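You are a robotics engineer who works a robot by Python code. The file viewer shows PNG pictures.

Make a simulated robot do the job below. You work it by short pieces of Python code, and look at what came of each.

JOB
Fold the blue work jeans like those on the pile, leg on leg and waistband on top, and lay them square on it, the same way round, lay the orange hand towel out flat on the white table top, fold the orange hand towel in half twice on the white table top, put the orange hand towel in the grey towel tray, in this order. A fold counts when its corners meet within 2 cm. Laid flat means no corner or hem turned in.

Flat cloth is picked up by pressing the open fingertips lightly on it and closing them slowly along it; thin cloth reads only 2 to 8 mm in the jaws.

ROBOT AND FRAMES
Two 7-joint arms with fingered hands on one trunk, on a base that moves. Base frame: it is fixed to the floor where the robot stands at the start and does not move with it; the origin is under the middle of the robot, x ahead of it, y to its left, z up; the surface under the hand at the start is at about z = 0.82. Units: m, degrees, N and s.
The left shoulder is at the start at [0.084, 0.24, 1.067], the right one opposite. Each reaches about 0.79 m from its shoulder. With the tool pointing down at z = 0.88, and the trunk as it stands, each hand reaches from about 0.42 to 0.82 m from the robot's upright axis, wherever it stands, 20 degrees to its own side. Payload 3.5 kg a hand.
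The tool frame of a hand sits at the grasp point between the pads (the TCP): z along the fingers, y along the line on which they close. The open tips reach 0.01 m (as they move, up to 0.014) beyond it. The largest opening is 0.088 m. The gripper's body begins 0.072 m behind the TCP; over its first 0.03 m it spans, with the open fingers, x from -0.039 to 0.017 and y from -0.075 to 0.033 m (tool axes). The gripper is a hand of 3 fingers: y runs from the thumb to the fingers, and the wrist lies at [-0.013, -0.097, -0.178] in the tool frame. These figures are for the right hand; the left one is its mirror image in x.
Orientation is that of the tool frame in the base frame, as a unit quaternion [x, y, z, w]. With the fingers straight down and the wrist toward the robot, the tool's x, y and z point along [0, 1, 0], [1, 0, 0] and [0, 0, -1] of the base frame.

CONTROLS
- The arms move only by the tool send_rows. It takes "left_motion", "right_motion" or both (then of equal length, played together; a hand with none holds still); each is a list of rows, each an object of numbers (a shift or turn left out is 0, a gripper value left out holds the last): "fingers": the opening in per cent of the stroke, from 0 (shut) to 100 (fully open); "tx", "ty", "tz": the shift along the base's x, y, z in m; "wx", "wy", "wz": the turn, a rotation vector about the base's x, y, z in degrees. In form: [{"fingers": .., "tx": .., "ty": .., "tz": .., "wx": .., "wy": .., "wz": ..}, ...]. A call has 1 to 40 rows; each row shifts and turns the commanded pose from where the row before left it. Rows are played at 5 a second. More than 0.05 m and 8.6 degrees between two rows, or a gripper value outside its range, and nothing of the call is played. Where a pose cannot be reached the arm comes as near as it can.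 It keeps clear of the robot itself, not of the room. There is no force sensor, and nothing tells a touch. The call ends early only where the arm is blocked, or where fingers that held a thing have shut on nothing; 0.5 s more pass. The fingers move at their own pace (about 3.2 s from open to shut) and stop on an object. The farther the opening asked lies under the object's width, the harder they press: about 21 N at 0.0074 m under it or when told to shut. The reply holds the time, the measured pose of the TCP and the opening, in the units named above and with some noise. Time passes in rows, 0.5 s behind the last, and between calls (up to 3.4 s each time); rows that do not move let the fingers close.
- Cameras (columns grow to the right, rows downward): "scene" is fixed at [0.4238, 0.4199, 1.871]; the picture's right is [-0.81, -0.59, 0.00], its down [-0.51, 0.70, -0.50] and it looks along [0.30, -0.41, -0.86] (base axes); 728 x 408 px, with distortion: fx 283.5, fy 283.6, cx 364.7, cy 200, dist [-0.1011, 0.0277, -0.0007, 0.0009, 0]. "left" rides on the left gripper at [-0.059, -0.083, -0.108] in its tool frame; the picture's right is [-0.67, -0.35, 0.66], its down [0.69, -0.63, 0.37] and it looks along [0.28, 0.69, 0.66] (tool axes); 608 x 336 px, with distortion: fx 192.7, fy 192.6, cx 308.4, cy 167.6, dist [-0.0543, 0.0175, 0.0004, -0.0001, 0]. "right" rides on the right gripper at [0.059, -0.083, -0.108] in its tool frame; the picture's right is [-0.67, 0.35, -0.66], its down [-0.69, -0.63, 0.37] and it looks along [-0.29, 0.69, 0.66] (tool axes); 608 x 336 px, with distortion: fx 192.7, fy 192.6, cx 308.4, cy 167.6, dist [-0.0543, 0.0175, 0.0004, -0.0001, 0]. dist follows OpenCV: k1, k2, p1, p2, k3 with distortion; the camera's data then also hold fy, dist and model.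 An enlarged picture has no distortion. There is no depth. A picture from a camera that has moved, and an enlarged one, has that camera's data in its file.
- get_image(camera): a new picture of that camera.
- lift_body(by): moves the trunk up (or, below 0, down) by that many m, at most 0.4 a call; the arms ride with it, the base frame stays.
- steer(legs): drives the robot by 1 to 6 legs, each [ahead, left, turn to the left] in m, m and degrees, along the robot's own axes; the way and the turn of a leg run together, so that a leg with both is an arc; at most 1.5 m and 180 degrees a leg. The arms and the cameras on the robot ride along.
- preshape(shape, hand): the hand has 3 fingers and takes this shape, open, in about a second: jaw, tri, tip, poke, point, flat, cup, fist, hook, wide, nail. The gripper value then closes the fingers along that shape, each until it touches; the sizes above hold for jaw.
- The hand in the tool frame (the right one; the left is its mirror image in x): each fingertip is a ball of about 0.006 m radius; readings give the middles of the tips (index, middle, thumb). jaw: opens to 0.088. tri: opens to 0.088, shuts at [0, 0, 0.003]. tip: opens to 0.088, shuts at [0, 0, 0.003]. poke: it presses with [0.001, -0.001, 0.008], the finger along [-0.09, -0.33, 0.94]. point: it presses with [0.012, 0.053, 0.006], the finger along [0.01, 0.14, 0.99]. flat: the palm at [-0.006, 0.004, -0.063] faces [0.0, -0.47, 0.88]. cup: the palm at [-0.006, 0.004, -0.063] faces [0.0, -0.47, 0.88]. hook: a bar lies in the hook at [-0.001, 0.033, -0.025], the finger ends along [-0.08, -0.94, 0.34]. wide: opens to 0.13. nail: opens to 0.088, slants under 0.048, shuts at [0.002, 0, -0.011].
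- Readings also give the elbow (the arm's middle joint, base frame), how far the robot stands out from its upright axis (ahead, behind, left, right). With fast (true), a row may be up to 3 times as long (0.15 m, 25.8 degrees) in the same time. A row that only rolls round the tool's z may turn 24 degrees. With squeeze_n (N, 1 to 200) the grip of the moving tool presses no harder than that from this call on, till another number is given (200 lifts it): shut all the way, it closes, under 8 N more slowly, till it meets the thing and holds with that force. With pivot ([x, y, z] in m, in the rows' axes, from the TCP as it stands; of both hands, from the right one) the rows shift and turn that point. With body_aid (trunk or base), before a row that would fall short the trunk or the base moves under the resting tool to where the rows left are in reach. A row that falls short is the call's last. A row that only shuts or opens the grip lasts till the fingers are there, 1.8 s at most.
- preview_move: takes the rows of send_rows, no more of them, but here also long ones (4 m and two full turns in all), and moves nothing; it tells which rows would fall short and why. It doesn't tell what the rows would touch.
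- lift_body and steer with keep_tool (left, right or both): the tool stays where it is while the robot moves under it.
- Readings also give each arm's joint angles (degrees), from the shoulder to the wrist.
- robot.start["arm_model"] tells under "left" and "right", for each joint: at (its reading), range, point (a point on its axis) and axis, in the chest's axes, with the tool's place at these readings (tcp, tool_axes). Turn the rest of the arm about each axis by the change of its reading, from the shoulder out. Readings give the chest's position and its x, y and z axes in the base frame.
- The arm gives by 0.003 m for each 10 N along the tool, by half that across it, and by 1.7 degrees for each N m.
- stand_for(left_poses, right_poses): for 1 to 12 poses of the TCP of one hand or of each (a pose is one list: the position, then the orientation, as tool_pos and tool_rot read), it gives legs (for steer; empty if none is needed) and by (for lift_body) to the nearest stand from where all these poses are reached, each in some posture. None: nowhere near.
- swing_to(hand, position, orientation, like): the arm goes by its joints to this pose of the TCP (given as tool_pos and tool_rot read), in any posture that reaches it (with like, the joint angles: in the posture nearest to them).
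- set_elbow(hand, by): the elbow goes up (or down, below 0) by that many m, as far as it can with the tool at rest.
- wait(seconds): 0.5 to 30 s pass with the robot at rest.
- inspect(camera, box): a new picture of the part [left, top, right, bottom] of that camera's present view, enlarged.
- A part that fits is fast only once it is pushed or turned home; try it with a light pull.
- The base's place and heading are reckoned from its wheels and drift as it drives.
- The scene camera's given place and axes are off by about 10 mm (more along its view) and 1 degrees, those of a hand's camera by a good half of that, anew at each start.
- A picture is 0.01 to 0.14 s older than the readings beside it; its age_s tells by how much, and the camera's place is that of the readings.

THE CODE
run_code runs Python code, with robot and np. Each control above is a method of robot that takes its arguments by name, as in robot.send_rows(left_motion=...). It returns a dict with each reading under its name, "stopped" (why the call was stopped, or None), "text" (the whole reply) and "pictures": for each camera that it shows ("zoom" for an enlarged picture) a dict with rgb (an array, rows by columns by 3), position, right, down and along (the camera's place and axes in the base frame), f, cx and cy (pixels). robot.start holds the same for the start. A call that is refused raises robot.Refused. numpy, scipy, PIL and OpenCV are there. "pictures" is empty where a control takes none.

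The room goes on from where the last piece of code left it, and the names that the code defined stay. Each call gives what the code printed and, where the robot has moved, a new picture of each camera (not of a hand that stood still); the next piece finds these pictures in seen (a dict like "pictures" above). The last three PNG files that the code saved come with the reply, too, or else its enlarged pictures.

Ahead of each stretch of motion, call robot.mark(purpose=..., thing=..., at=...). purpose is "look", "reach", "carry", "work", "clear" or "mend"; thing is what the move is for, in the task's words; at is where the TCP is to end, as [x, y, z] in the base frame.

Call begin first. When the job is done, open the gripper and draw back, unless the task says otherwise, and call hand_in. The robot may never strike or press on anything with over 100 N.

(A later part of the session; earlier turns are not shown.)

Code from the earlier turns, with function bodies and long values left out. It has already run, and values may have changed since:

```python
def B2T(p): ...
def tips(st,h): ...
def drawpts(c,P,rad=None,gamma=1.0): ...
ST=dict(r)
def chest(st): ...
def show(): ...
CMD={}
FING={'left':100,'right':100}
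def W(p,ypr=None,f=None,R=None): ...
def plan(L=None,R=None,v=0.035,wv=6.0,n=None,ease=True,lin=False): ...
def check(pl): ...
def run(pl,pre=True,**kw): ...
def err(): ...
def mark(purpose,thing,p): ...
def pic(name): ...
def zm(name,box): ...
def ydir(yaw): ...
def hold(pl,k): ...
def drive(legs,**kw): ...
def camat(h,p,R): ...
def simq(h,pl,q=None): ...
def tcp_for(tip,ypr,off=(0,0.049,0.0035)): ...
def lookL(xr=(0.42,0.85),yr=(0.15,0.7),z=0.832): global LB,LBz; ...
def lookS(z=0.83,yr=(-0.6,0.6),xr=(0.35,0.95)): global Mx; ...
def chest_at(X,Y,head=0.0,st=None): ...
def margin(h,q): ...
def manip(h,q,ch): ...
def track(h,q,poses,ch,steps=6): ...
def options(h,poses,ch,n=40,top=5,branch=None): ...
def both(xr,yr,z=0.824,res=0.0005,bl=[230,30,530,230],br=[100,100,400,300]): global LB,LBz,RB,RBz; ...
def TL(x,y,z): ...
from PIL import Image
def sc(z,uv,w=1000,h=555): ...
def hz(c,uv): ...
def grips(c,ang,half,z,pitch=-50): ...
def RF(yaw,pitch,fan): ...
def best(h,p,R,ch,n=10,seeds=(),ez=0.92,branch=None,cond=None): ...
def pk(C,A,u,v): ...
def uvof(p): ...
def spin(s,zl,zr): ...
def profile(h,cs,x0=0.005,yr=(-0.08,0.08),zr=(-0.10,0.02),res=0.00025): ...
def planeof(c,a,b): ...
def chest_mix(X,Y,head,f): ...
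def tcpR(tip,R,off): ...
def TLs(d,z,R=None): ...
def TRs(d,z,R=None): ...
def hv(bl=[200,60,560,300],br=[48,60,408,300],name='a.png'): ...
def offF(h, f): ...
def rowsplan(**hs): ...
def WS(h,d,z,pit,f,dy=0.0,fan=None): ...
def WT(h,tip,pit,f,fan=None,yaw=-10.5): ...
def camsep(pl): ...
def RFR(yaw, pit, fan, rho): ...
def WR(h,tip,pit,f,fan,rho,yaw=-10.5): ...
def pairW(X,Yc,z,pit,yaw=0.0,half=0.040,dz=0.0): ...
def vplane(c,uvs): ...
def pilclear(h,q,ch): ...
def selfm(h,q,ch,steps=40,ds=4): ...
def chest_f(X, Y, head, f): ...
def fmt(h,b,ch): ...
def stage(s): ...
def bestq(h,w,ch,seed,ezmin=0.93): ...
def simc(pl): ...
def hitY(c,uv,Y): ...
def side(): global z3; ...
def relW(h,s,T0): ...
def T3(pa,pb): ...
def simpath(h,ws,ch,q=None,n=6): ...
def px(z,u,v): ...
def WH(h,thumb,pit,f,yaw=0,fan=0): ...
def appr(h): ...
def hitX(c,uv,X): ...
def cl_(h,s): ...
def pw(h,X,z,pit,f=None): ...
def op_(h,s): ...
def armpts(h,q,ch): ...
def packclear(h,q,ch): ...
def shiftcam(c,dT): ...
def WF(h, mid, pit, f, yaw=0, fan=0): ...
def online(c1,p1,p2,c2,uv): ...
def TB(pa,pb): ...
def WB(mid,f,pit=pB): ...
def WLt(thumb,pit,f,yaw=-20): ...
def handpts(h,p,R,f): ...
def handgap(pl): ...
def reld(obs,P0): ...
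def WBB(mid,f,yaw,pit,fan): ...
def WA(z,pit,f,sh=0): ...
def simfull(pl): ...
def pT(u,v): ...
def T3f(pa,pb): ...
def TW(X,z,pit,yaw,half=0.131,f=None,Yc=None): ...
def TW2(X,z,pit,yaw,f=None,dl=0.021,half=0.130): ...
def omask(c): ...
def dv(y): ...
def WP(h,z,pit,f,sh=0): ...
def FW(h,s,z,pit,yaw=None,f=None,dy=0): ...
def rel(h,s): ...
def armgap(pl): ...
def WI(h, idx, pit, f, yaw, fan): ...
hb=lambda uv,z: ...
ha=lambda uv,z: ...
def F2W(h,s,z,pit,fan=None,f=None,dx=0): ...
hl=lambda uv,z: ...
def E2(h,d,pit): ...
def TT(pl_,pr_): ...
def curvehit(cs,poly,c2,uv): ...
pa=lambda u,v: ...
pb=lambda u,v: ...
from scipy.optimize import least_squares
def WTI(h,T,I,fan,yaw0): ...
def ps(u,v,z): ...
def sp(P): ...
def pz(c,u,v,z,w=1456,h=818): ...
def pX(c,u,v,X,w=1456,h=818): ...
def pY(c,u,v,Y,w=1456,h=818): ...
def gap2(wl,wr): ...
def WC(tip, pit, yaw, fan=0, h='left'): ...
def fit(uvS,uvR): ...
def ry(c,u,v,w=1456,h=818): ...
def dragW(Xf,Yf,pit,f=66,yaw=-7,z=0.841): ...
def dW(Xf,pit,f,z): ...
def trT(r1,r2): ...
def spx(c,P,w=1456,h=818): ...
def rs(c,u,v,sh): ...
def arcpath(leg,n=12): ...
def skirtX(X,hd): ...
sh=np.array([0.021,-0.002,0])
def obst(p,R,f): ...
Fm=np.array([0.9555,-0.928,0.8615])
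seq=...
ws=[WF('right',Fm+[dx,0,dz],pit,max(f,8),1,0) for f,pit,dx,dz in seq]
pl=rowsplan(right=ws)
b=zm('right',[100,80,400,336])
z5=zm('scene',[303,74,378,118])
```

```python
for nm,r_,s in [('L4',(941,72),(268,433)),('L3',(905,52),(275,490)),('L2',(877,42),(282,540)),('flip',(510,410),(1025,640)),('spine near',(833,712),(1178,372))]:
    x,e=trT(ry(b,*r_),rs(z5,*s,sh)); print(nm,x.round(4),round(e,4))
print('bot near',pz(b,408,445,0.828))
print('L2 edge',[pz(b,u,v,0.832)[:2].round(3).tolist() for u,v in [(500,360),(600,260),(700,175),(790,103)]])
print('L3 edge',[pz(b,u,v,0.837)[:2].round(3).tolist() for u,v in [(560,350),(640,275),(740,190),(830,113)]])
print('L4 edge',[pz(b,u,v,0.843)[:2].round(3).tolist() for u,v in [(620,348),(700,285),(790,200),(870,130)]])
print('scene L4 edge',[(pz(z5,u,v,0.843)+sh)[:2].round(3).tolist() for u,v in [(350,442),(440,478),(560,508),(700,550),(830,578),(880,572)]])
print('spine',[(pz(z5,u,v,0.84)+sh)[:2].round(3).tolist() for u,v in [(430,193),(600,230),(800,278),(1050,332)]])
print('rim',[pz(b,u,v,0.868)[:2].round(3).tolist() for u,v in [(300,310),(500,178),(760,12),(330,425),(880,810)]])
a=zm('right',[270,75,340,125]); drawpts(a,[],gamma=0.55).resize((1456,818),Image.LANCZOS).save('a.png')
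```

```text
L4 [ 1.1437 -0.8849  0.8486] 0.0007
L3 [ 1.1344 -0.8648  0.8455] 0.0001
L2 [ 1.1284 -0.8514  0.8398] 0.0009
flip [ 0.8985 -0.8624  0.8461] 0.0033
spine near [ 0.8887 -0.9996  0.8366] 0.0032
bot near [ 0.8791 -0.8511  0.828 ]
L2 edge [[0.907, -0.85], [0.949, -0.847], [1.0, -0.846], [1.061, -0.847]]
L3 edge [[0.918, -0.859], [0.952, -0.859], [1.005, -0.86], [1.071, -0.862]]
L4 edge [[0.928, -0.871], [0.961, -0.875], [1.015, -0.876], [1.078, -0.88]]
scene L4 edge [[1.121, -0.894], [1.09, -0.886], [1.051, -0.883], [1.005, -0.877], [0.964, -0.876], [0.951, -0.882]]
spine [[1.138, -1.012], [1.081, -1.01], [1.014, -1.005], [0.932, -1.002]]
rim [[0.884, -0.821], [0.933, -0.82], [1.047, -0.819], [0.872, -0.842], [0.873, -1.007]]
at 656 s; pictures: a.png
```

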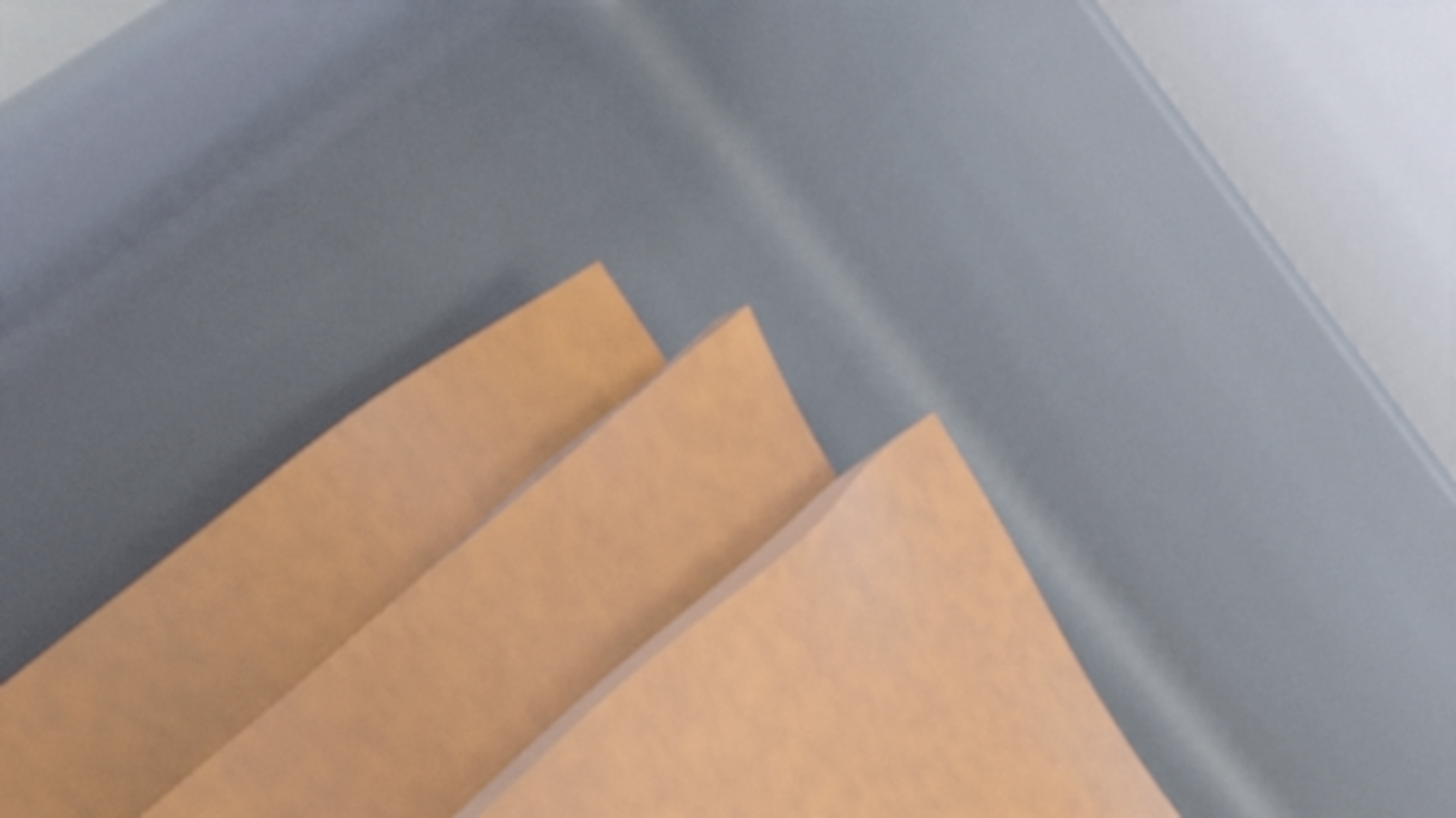

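```python
TR=(0.875,1.180,-1.029,-0.820,0.868)
def foreclear(q,ch):
    S=armpts('right',q,ch); lo=np.array([0.48,-1.03,0.8]); hi=np.array([0.862,-0.735,0.92])
    return round(float(np.linalg.norm(np.maximum(np.maximum(lo-S,S-hi),0),axis=1).min()),3)
def WTM(T,M,fan,yaw0):
    T=np.array(T,float);M=np.array(M,float); sx=-0.009
    y2=np.sqrt(max(np.sum((M-T)**2)-sx**2,1e-6)); f=float(np.clip((y2-0.0132)/0.0868*100,0,100))
    d=np.array([sx,y2,0.0003])
    s=least_squares(lambda x:B2T(RF(x[0],x[1],fan)@d)-(M-T),[yaw0,0.0]); R=RF(*s.x,fan)
    return W(tcpR(T,R,[0,-0.007-0.043*f/100,0.0028]),R=R,f=f),s.x.round(1),round(f,1)
for B in [None,(0.189,-0.695,53)]:
  ch=chest(ST) if B is None else chest_at(*B)
  for T,M,fan in [([1.088,-0.854,0.8385],[1.097,-0.910,0.8435],35),([1.088,-0.854,0.8385],[1.097,-0.910,0.8435],42),([1.078,-0.854,0.8385],[1.095,-0.909,0.8435],40)]:
    w,yp,f=WTM(T,M,fan,-75); p=B2T(w['p'])
    o=simpath('right',[W([1.0,-0.90,0.93],R=RF(-35,3,18)),W(p+[0,0,0.05],R=w['R']),w],ch,n=12)[-1]
    print(B,fan,yp,f,'tcp',p.round(3),o[0].astype(int).tolist(),o[2],'m',o[4],'e',o[8],'fore',foreclear(o[0],ch),obst(w['p'],w['R'],f),'wrist',B2T(w['p']+w['R']@[-0.013,-0.097,-0.178]).round(3))
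```

```text
None 35 [-73.6  10.6] 49.6 tcp [ 1.094 -0.881  0.846] [38, 63, -7, 31, 21, -65, 137] [ 0.67 -0.84  1.02] m 29 e 0.0001 fore 0.061 {'jeans': (0.05, 10), 'near': (0.073, 10), 'far': (0.062, 0), 'left': (0.01, 8), 'right': (0.086, 2)} wrist [ 0.952 -0.797  0.964]
None 42 [-74.3  11.4] 49.6 tcp [ 1.094 -0.881  0.846] [31, 61, -2, 39, 14, -64, 145] [ 0.66 -0.86  1.  ] m 27 e 0.0001 fore 0.036 {'jeans': (0.03, 10), 'near': (0.052, 10), 'far': (0.063, 0), 'left': (0.009, 8), 'right': (0.084, 2)} wrist [ 0.937 -0.801  0.948]
None 40 [-66.1  11. ] 50.6 tcp [ 1.088 -0.88   0.846] [23, 63, 2, 47, 18, -60, 136] [ 0.65 -0.89  1.  ] m 35 e 0.0001 fore 0.039 {'jeans': (0.022, 10), 'near': (0.048, 10), 'far': (0.065, 0), 'left': (0.016, 8), 'right': (0.083, 2)} wrist [ 0.925 -0.821  0.953]
(0.189, -0.695, 53) 35 [-73.6  10.6] 49.6 tcp [ 1.094 -0.881  0.846] [20, 65, 4, 51, 27, -77, 143] [ 0.68 -0.88  1.  ] m 28 e 0.0001 fore 0.056 {'jeans': (0.05, 10), 'near': (0.073, 10), 'far': (0.062, 0), 'left': (0.01, 8), 'right': (0.086, 2)} wrist [ 0.952 -0.797  0.964]
(0.189, -0.695, 53) 42 [-74.3  11.4] 49.6 tcp [ 1.094 -0.881  0.846] [16, 62, 8, 56, 18, -74, 149] [ 0.67 -0.89  0.99] m 23 e 0.0 fore 0.039 {'jeans': (0.03, 10), 'near': (0.052, 10), 'far': (0.063, 0), 'left': (0.009, 8), 'right': (0.084, 2)} wrist [ 0.937 -0.801  0.948]
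(0.189, -0.695, 53) 40 [-66.1  11. ] 50.6 tcp [ 1.088 -0.88   0.846] [9, 62, 12, 61, 21, -68, 140] [ 0.66 -0.92  0.99] m 32 e 0.0 fore 0.034 {'jeans': (0.022, 10), 'near': (0.048, 10), 'far': (0.065, 0), 'left': (0.016, 8), 'right': (0.083, 2)} wrist [ 0.925 -0.821  0.953]
at 656 s; pictures: none, as the robot has not moved
```

```python
TP=np.array([1.086,-0.854,0.8385]); MP=np.array([1.096,-0.910,0.8435])
w,yp,f=WTM(TP+[0,0,0.024],MP+[0,0,0.024],32,-75); print(yp,f)
ws=[W([1.01,-0.905,0.925],R=RF(-34,1,15),f=44),W(B2T(w['p'])+[-0.012,-0.004,0.025],R=RF(-67,9,29),f=49),w]
pl=plan(R=ws,v=0.025,wv=6); print(len(pl['right']['rows']),check(pl)); simfull(pl)
ch=chest(ST); print('fore',min(foreclear(o[0],ch) for o in simq('right',pl)),min(min(v[0] for v in obst(p,R,f).values()) for p,R,f in zip(pl['right']['p'],pl['right']['R'],pl['right']['f'])))
mark('mend','orange hand towel',B2T(w['p'])); r=run(pl); show(); err(); print(B2T(tips(ST,'right')).round(4))
b=zm('right',[130,60,400,300]); drawpts(b,[],gamma=0.55).resize((1456,818),Image.LANCZOS).save('a.png')
z5=zm('scene',[295,55,395,118]); drawpts(z5,[],gamma=0.55).resize((1456,818),Image.LANCZOS).save('b.png')
```

```text
[-72.3  10.2] 49.8
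16 ['every row is in reach']
right maxerr 0.0002 minmargin 33 maxdq 8 tabl 0.146 pack 0.106
     [-21, 77, 38, 76, 88, -79, 48] [0.59, -1.02, 1.08]
     [-17, 79, 34, 74, 82, -76, 65] [0.6, -1.01, 1.08]
     [-8, 80, 25, 70, 74, -74, 85] [0.62, -0.99, 1.08]
     [5, 79, 12, 65, 61, -75, 106] [0.64, -0.96, 1.07]
     [23, 73, 0, 53, 44, -77, 124] [0.66, -0.91, 1.05]
     [38, 66, -8, 35, 29, -71, 133] [0.68, -0.85, 1.03]
     [38, 66, -8, 35, 29, -71, 133] [0.68, -0.85, 1.03]
fore 0.085 0.019
t 659.8 base (array([ 0.1636, -0.6916]), np.float64(50.3)) chest z 1.1298
left [ 0.3188 -0.1447  0.9508] ypr [14.1 30.2 -0.1] gap 0.0258 q [38, 84, -39, 121, 55, -20, 39] elb [-0.13 -0.23  1.1 ] 
    tips [[-0.005, 0.0196, 0.0039], [0.0092, 0.0186, 0.0023], [-0.0003, -0.0189, 0.0016]]
right [ 1.092  -0.8787  0.8704] ypr [-66.   12.   31.1] gap 0.0429 q [36, 66, -6, 37, 29, -72, 133] elb [ 0.67 -0.85  1.03] 
    tips [[0.0048, 0.0276, 0.0033], [-0.0088, 0.028, 0.0032], [-0.001, -0.0275, 0.0023]]
left meas-cmd mm [-1.3  1.  -0.3]
right meas-cmd mm [-0.9  2.   0.6]
[[ 1.1059 -0.9029  0.875 ]
 [ 1.0953 -0.908   0.8682]
 [ 1.0843 -0.8533  0.8631]]
at 660 s; pictures: scene, right, a.png, b.png
```

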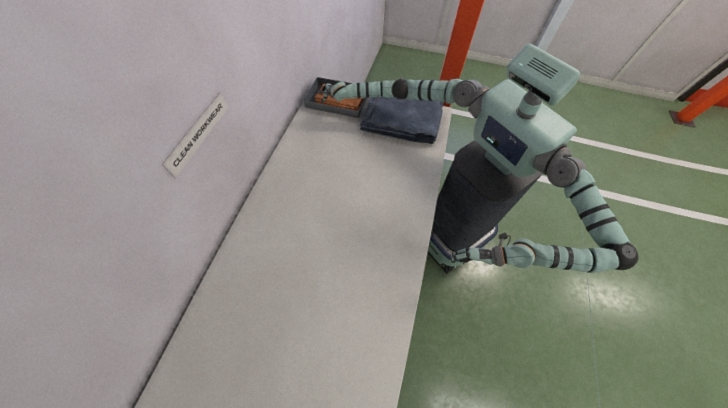

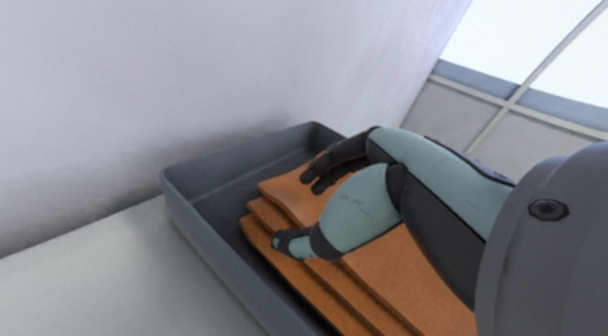

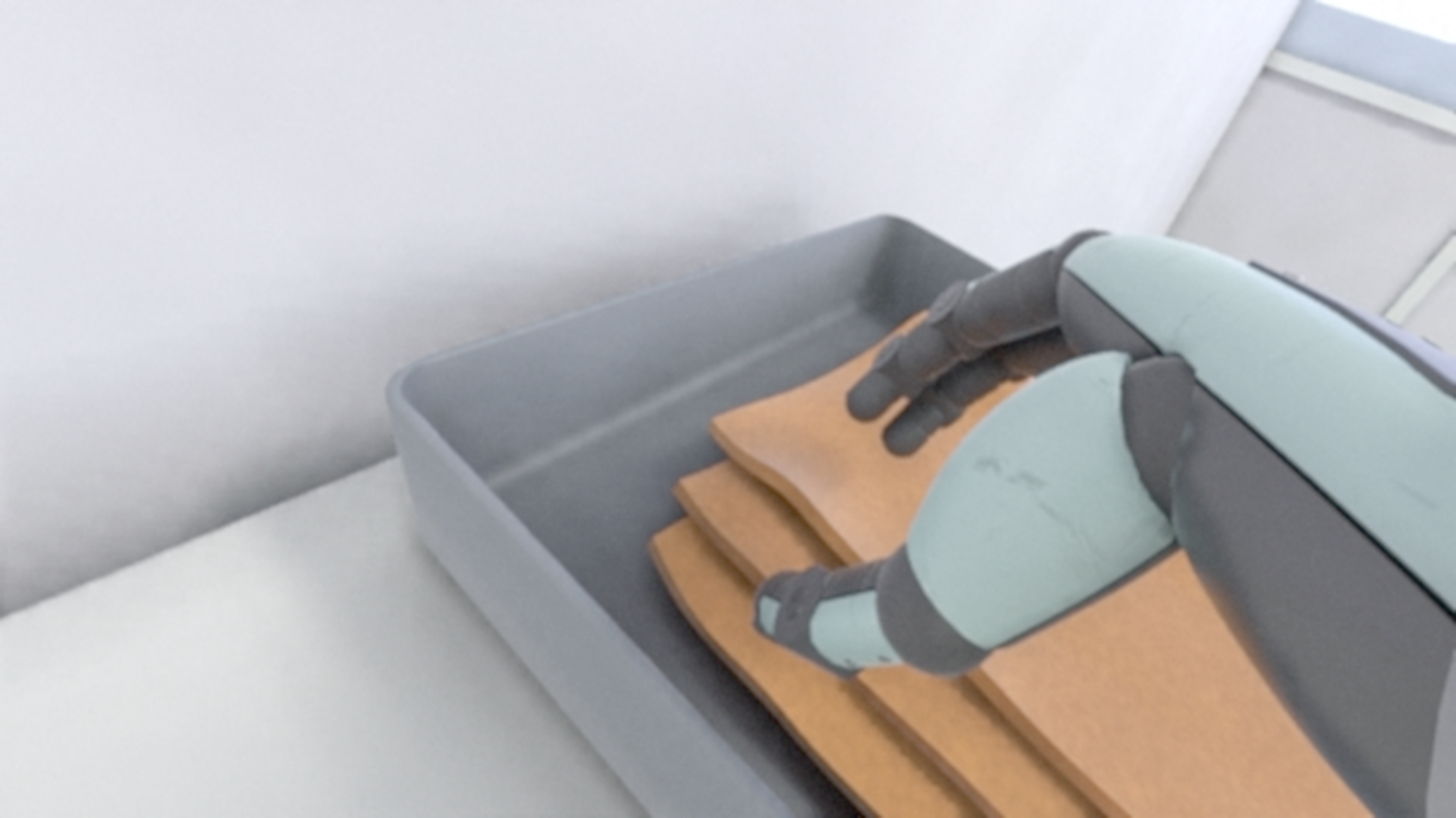

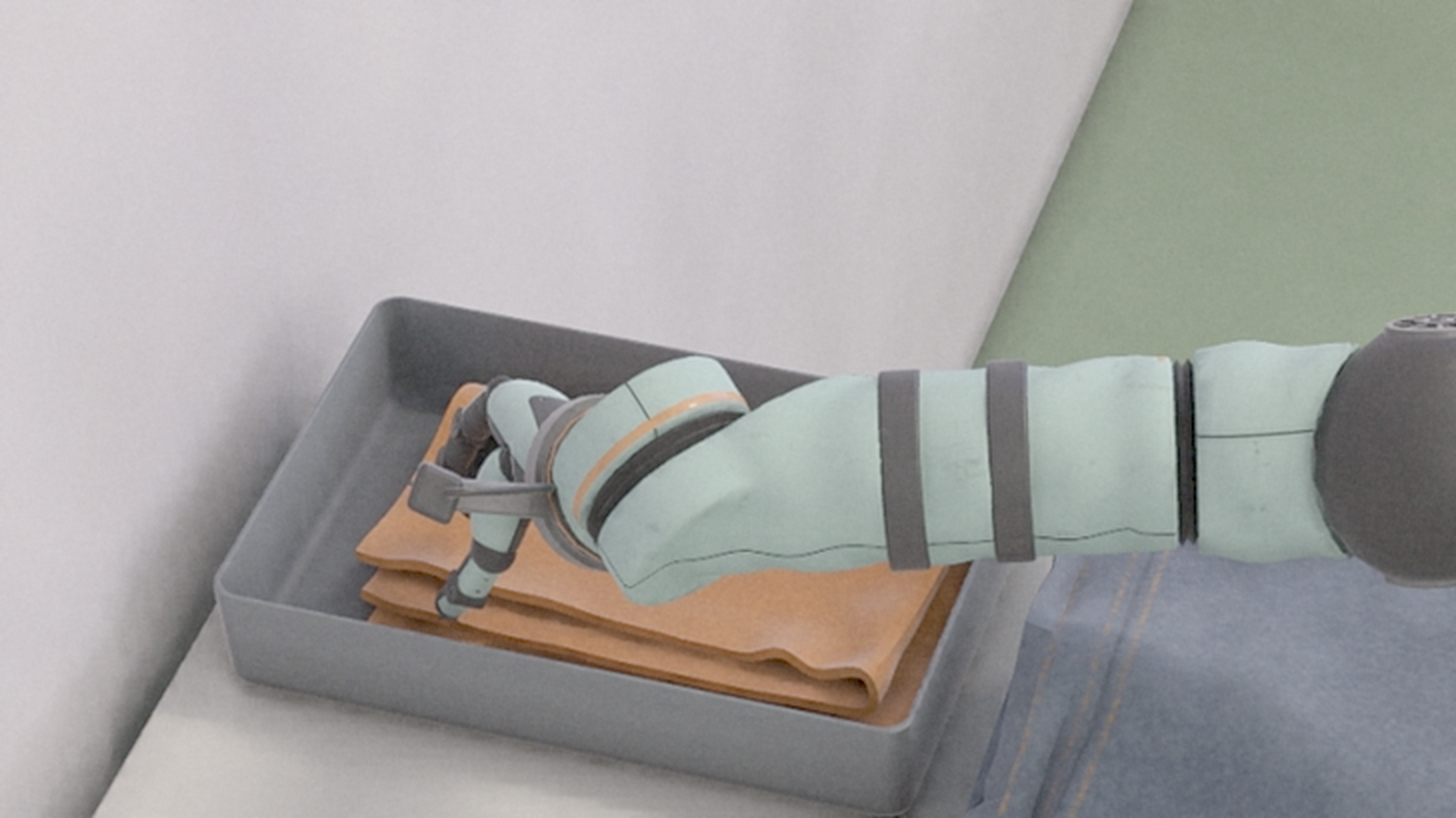

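```python
b=zm('right',[225,170,325,275]); drawpts(b,[],gamma=0.45).resize((1456,818),Image.LANCZOS).save('a.png')
b2=zm('right',[270,255,400,336]); drawpts(b2,[],gamma=0.45).resize((1456,818),Image.LANCZOS).save('b.png')
print(B2T(b['position']))
```

```text
[ 1.05148516 -0.78408796  0.97539896]
at 660 s; pictures: a.png, b.png
```

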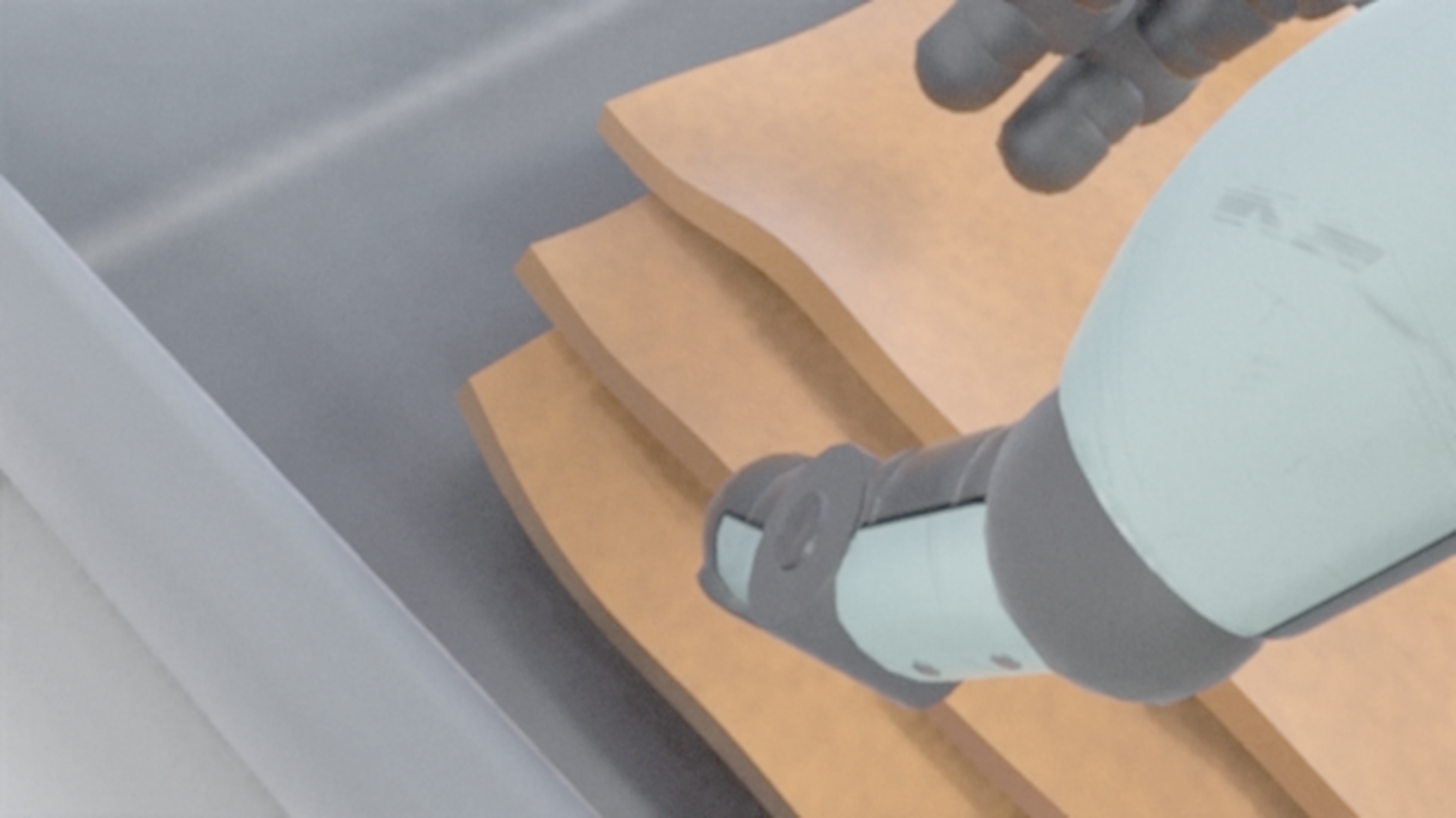

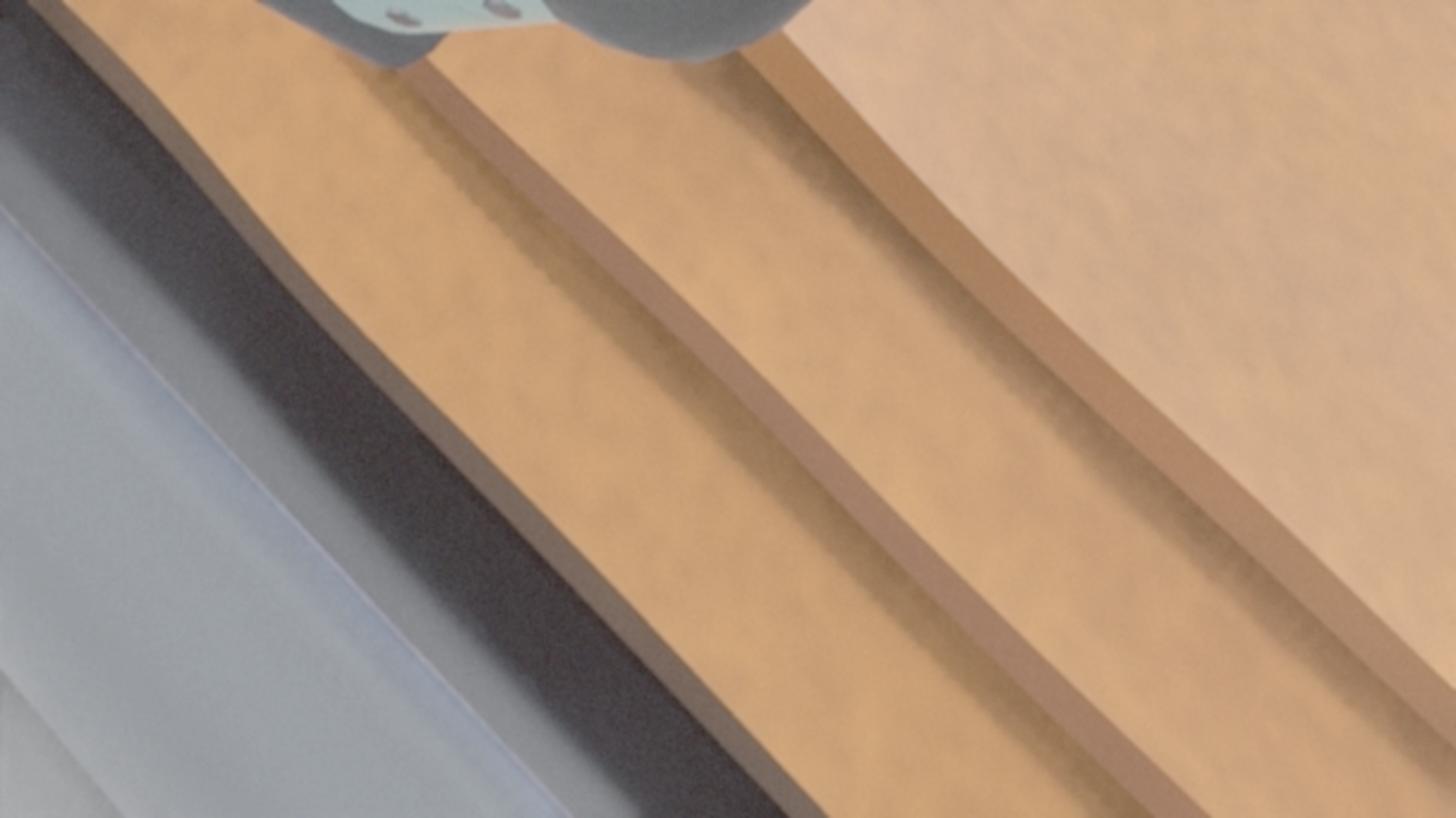

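```python
print('L3 edge',[pz(b,u,v,0.837)[:2].round(4).tolist() for u,v in [(620,360),(735,472),(955,705)]],'L2',[pz(b,u,v,0.832)[:2].round(4).tolist() for u,v in [(560,545),(700,700)]],'L4',[pz(b,u,v,z)[:2].round(4).tolist() for u,v,z in [(790,250,0.849),(960,432,0.843)]])
TP=np.array([1.087,-0.8555,0.8390]); MP=np.array([1.096,-0.912,0.8435])
w,yp,f=WTM(TP,MP,32,-75); print(yp,f,obst(w['p'],w['R'],f))
pl=plan(R=[w],v=0.006); print(foreclear(simq('right',pl)[-1][0],chest(ST)))
r=run(hold(pl,1)); err(); show(); print(B2T(tips(ST,'right')).round(4))
b=zm('right',[235,150,345,275]); drawpts(b,[],gamma=0.45).resize((1456,818),Image.LANCZOS).save('a.png')
z5=zm('scene',[303,80,353,112]); drawpts(z5,[],gamma=0.55).resize((1456,818),Image.LANCZOS).save('b.png')
```

```text
L3 edge [[1.1206, -0.8686], [1.1014, -0.868], [1.0677, -0.8655]] L2 [[1.1098, -0.8512], [1.0877, -0.8502]] L4 [[1.1132, -0.8866], [1.0853, -0.8869]]
[-73.4   9.6] 50.1 {'jeans': (0.06, 10), 'near': (0.083, 10), 'far': (0.063, 0), 'left': (0.012, 8), 'right': (0.084, 2)}
0.063
left meas-cmd mm [-1.6  1.1 -0.5]
right meas-cmd mm [-0.6  2.1  1.6]
t 661.5 base (array([ 0.1636, -0.6916]), np.float64(50.3)) chest z 1.1298
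left [ 0.3186 -0.1446  0.9506] ypr [14.2 30.2 -0.1] gap 0.0258 q [38, 84, -39, 121, 55, -20, 39] elb [-0.13 -0.23  1.1 ] 
    tips [[-0.005, 0.0196, 0.0039], [0.0092, 0.0186, 0.0023], [-0.0003, -0.0189, 0.0016]]
right [ 1.0929 -0.8804  0.8477] ypr [-67.2  11.4  31.5] gap 0.0431 q [40, 64, -9, 30, 25, -67, 133] elb [ 0.68 -0.83  1.03] 
    tips [[0.0048, 0.0276, 0.0033], [-0.0088, 0.028, 0.0032], [-0.001, -0.0275, 0.0023]]
[[ 1.1064 -0.9048  0.8521]
 [ 1.0957 -0.9097  0.8451]
 [ 1.0856 -0.8548  0.8406]]
at 662 s; pictures: scene, right, a.png, b.png
```

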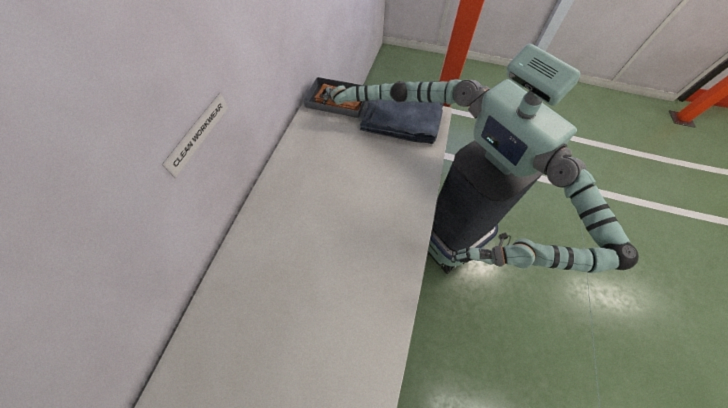

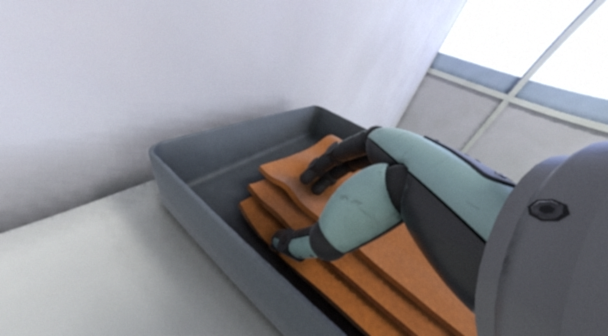

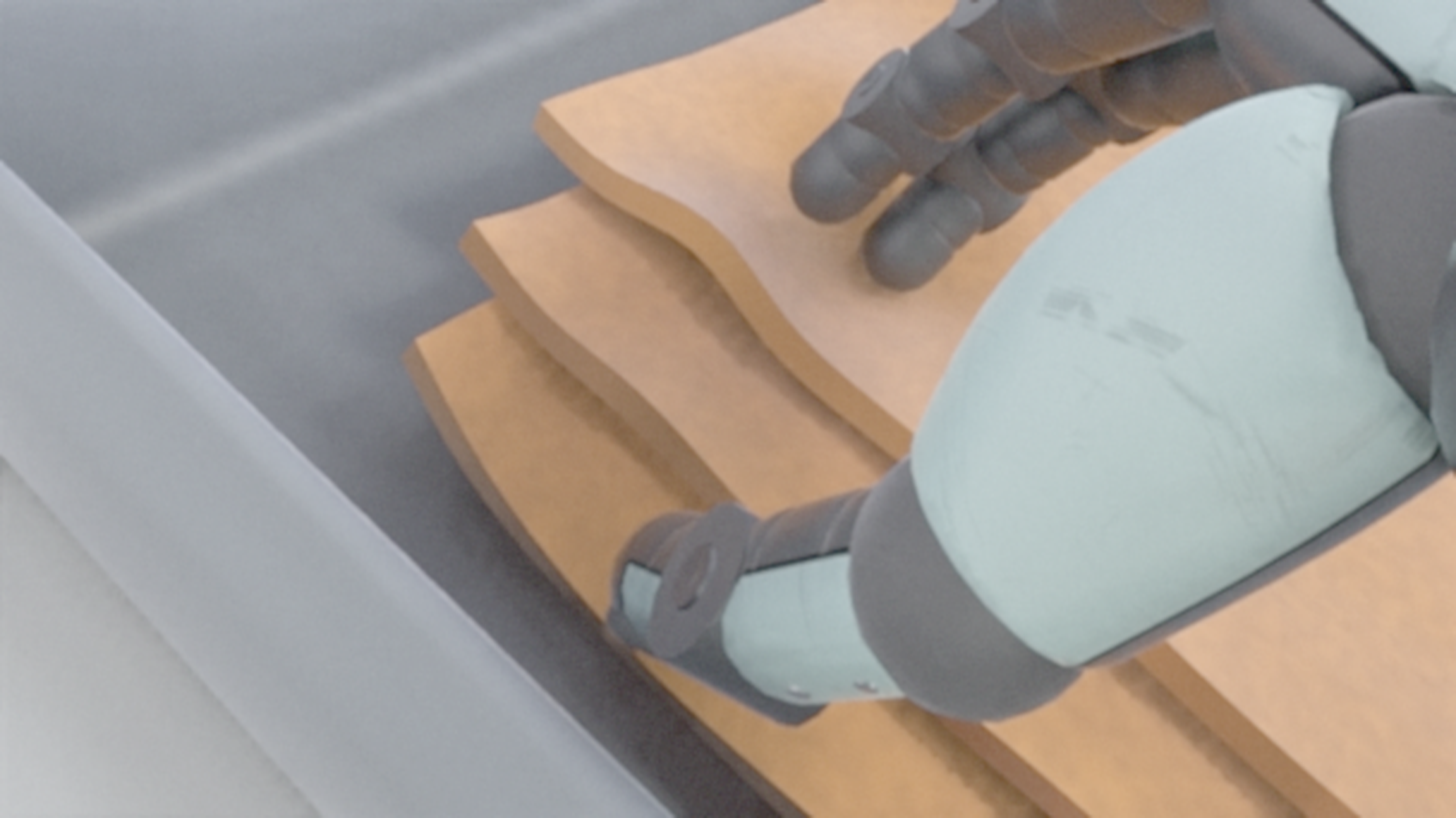

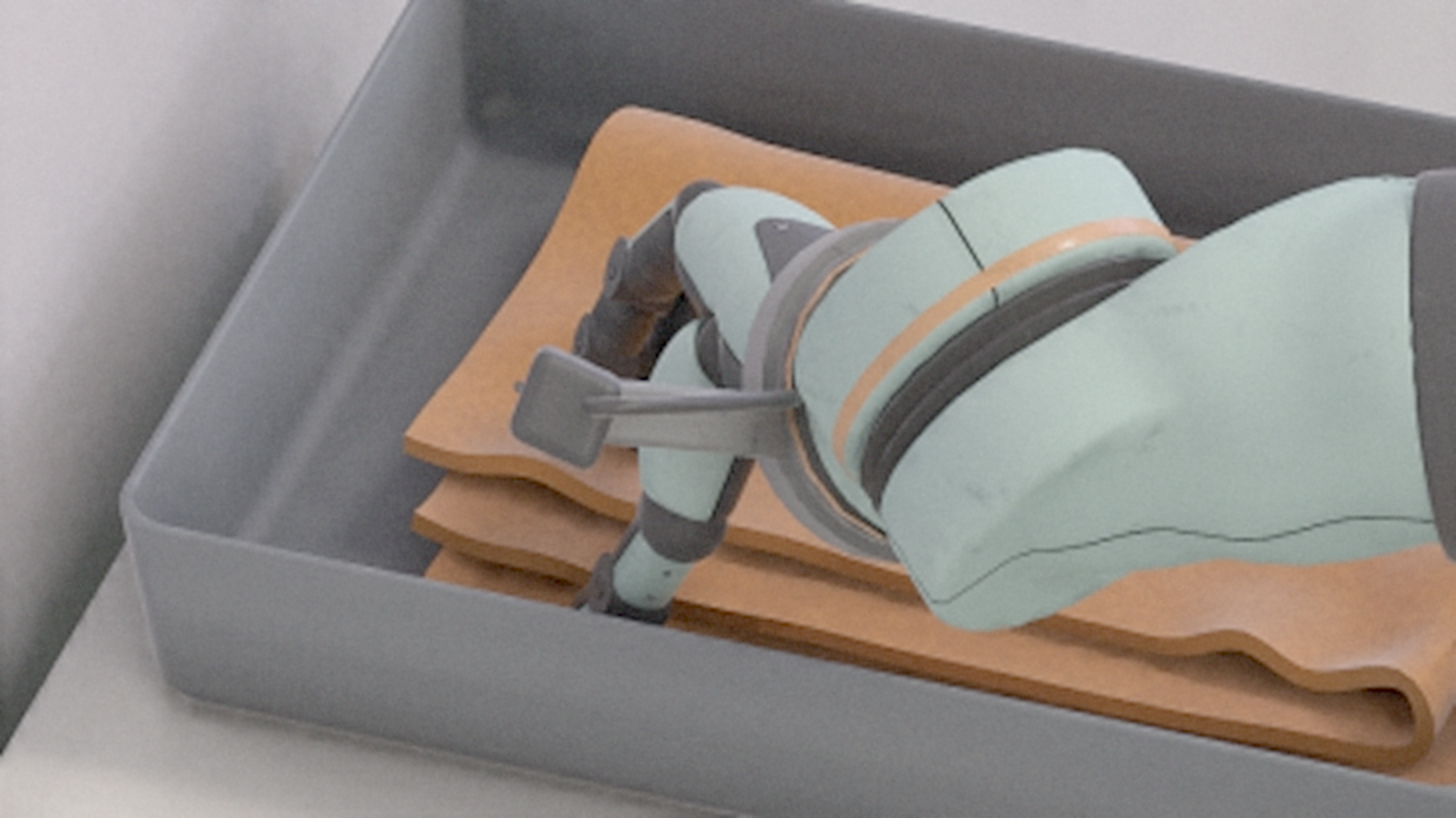

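```python
MP=np.array([1.096,-0.912,0.8437])
ws=[]
for Y,z in [(-0.8575,0.8380),(-0.861,0.8378),(-0.8645,0.8378),(-0.868,0.8380),(-0.8715,0.8385),(-0.875,0.8392)]:
    T=[1.087+(-0.8555-Y)*0.05,Y,z]; w,yp,f=WTM(T,MP,32,-75); ws.append(w); print(yp,f)
pl=hold(rowsplan(right=ws),1)
r=run(pl); err(); print(B2T(tips(ST,'right')).round(4))
b=zm('right',[235,150,345,275]); drawpts(b,[],gamma=0.45).resize((1456,818),Image.LANCZOS).save('a.png')
z5=zm('scene',[303,80,353,112]); drawpts(z5,[],gamma=0.55).resize((1456,818),Image.LANCZOS).save('b.png')
```

```text
[-72.9  11.2] 47.9
[-72.   12.2] 43.9
[-70.9  13.1] 39.8
[-69.6  13.8] 35.8
[-68.1  14.3] 31.6
[-66.4  14.6] 27.5
left meas-cmd mm [-1.4  1.2 -0.4]
right meas-cmd mm [-1.4  1.6  1.3]
[[ 1.103  -0.8996  0.8515]
 [ 1.0932 -0.9071  0.8447]
 [ 1.0892 -0.8791  0.8431]]
at 663 s; pictures: scene, right, a.png, b.png
```

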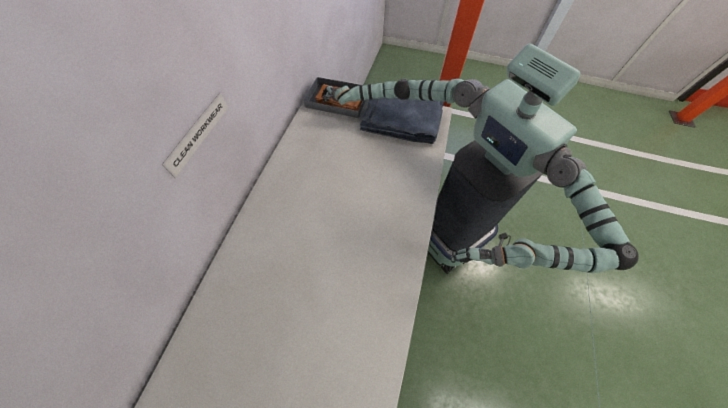

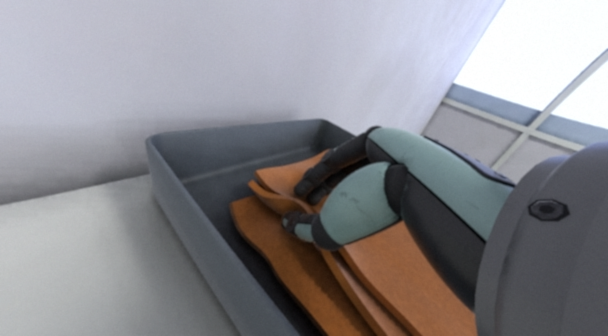

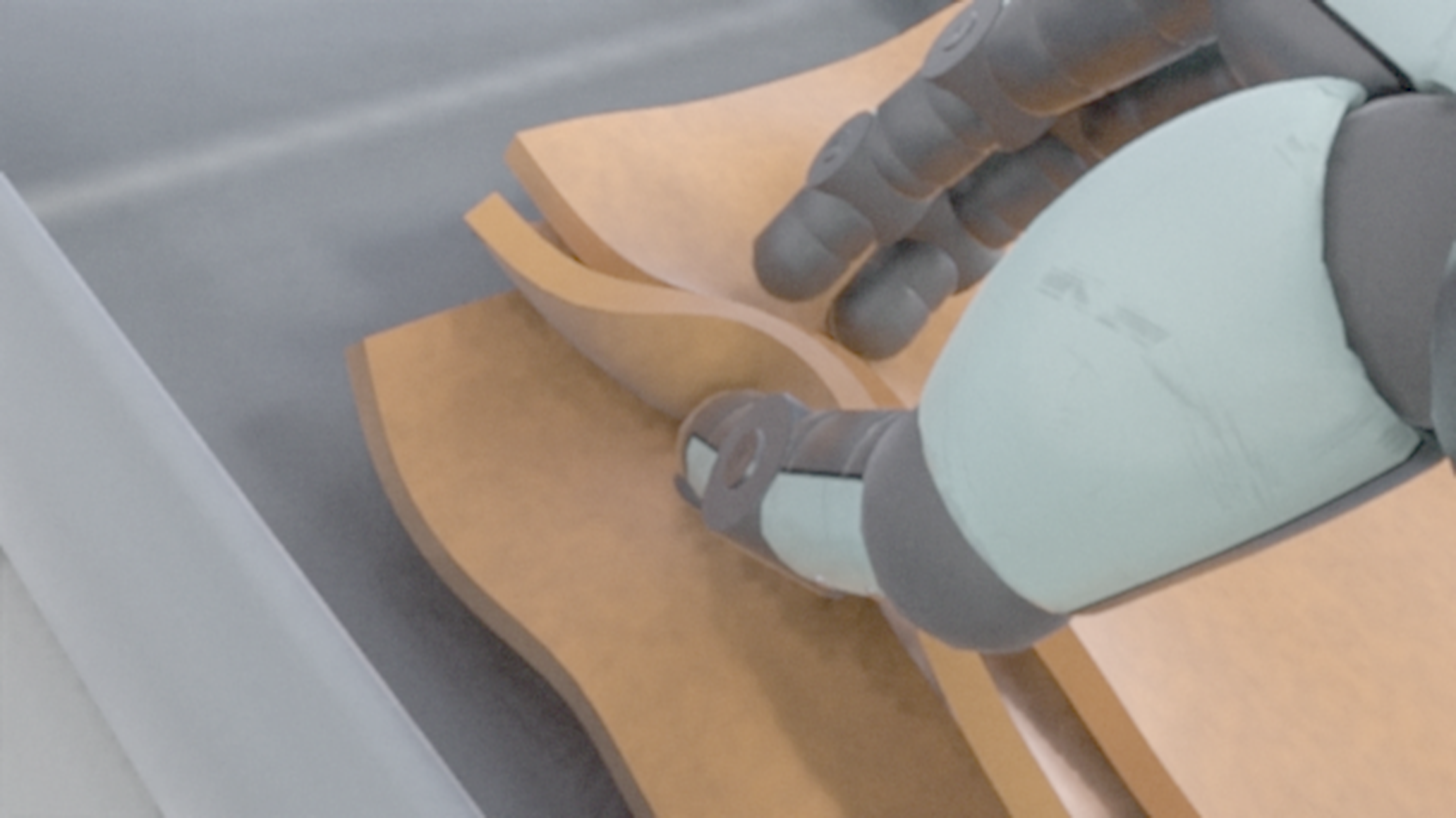

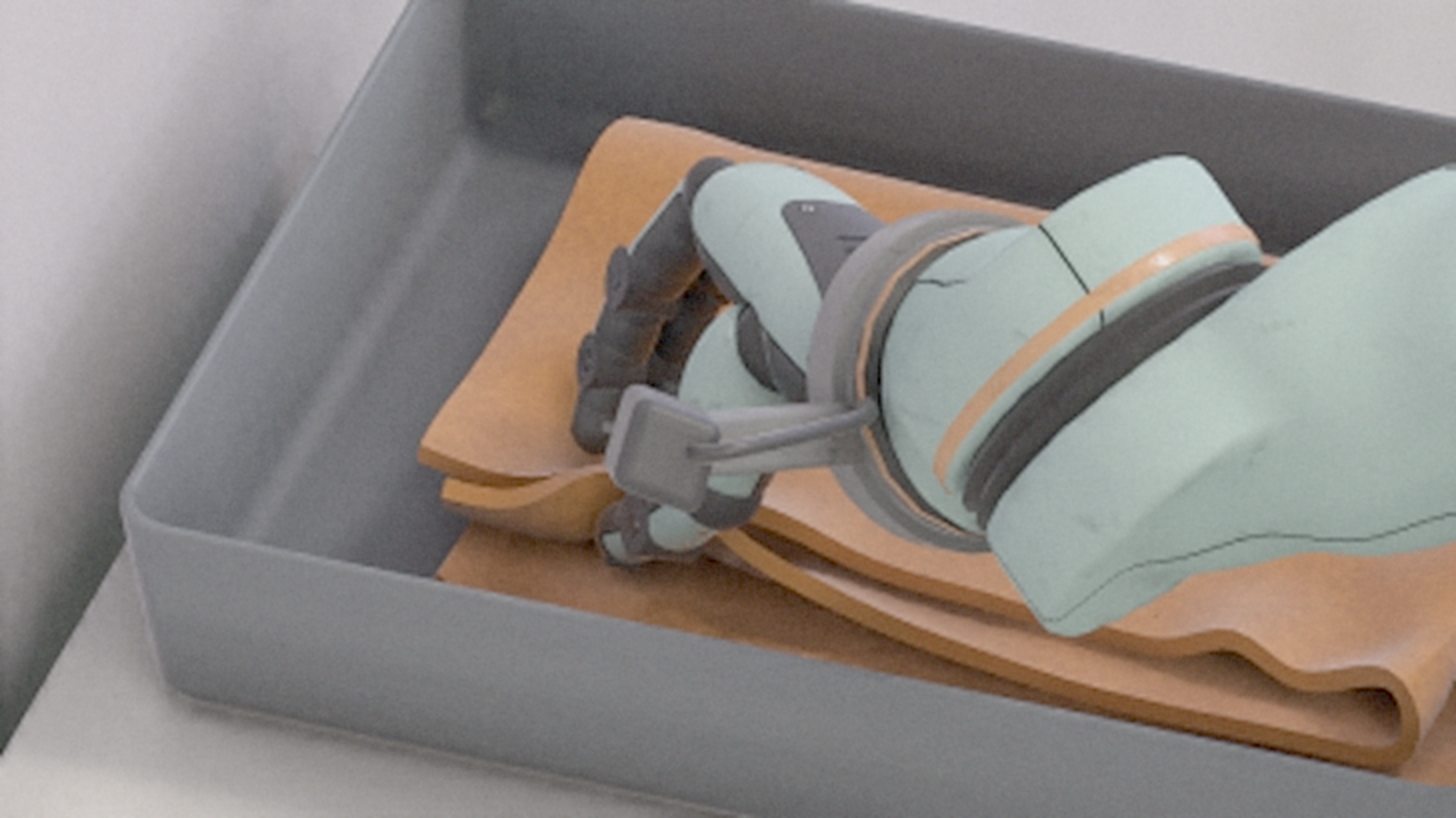

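```python
show()
print(CMD, FING)
```

```text
t 663.4 base (array([ 0.1636, -0.6916]), np.float64(50.3)) chest z 1.1298
left [ 0.3188 -0.1446  0.9507] ypr [14.1 30.2 -0.1] gap 0.0258 q [38, 84, -39, 121, 55, -20, 38] elb [-0.13 -0.23  1.1 ] 
    tips [[-0.005, 0.0196, 0.0039], [0.0092, 0.0186, 0.0023], [-0.0003, -0.0189, 0.0016]]
right [ 1.0922 -0.8901  0.8476] ypr [-57.6  17.1  30.5] gap 0.0199 q [32, 66, -9, 38, 24, -64, 132] elb [ 0.67 -0.87  1.02] 
    tips [[0.0054, 0.0136, 0.0028], [-0.0086, 0.0147, 0.0027], [0.0006, -0.012, 0.0021]]
{'left': (array([ 0.3508, -0.0262,  0.9511]), array([[-5.64028481e-01,  7.14463668e-01,  4.14021183e-01],
       [ 8.25754955e-01,  4.87530217e-01,  2.83624825e-01],
       [ 7.91795717e-04,  5.01852522e-01, -8.64952842e-01]])), 'right': (array([ 1.33431183, -0.45923451,  0.84625125]), array([[ 0.51915959,  0.6699487 ,  0.5306996 ],
       [ 0.68380217, -0.69809106,  0.21232866],
       [ 0.51272595,  0.25266108, -0.82053305]]))} {'left': 30.0, 'right': 27.476151988375126}
at 663 s; pictures: none, as the robot has not moved
```

```python
c0=pic('right'); 
from PIL import Image
Image.fromarray(c0['rgb']).resize((1216,672)).save('/tmp/r0.png')
c1=zm('right',[235,150,345,275]); Image.fromarray(c1['rgb']).save('/tmp/r1.png')
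c2=zm('scene',[303,74,378,118]); Image.fromarray(c2['rgb']).save('/tmp/s1.png')
print(B2T(tips(ST,'right')).round(4)); err()
```

```text
[[ 1.103  -0.8996  0.8515]
 [ 1.0932 -0.9071  0.8447]
 [ 1.0892 -0.8791  0.8431]]
left meas-cmd mm [-1.4  1.2 -0.4]
right meas-cmd mm [-1.4  1.6  1.3]
at 663 s; pictures: r0.png, r1.png, s1.png
```

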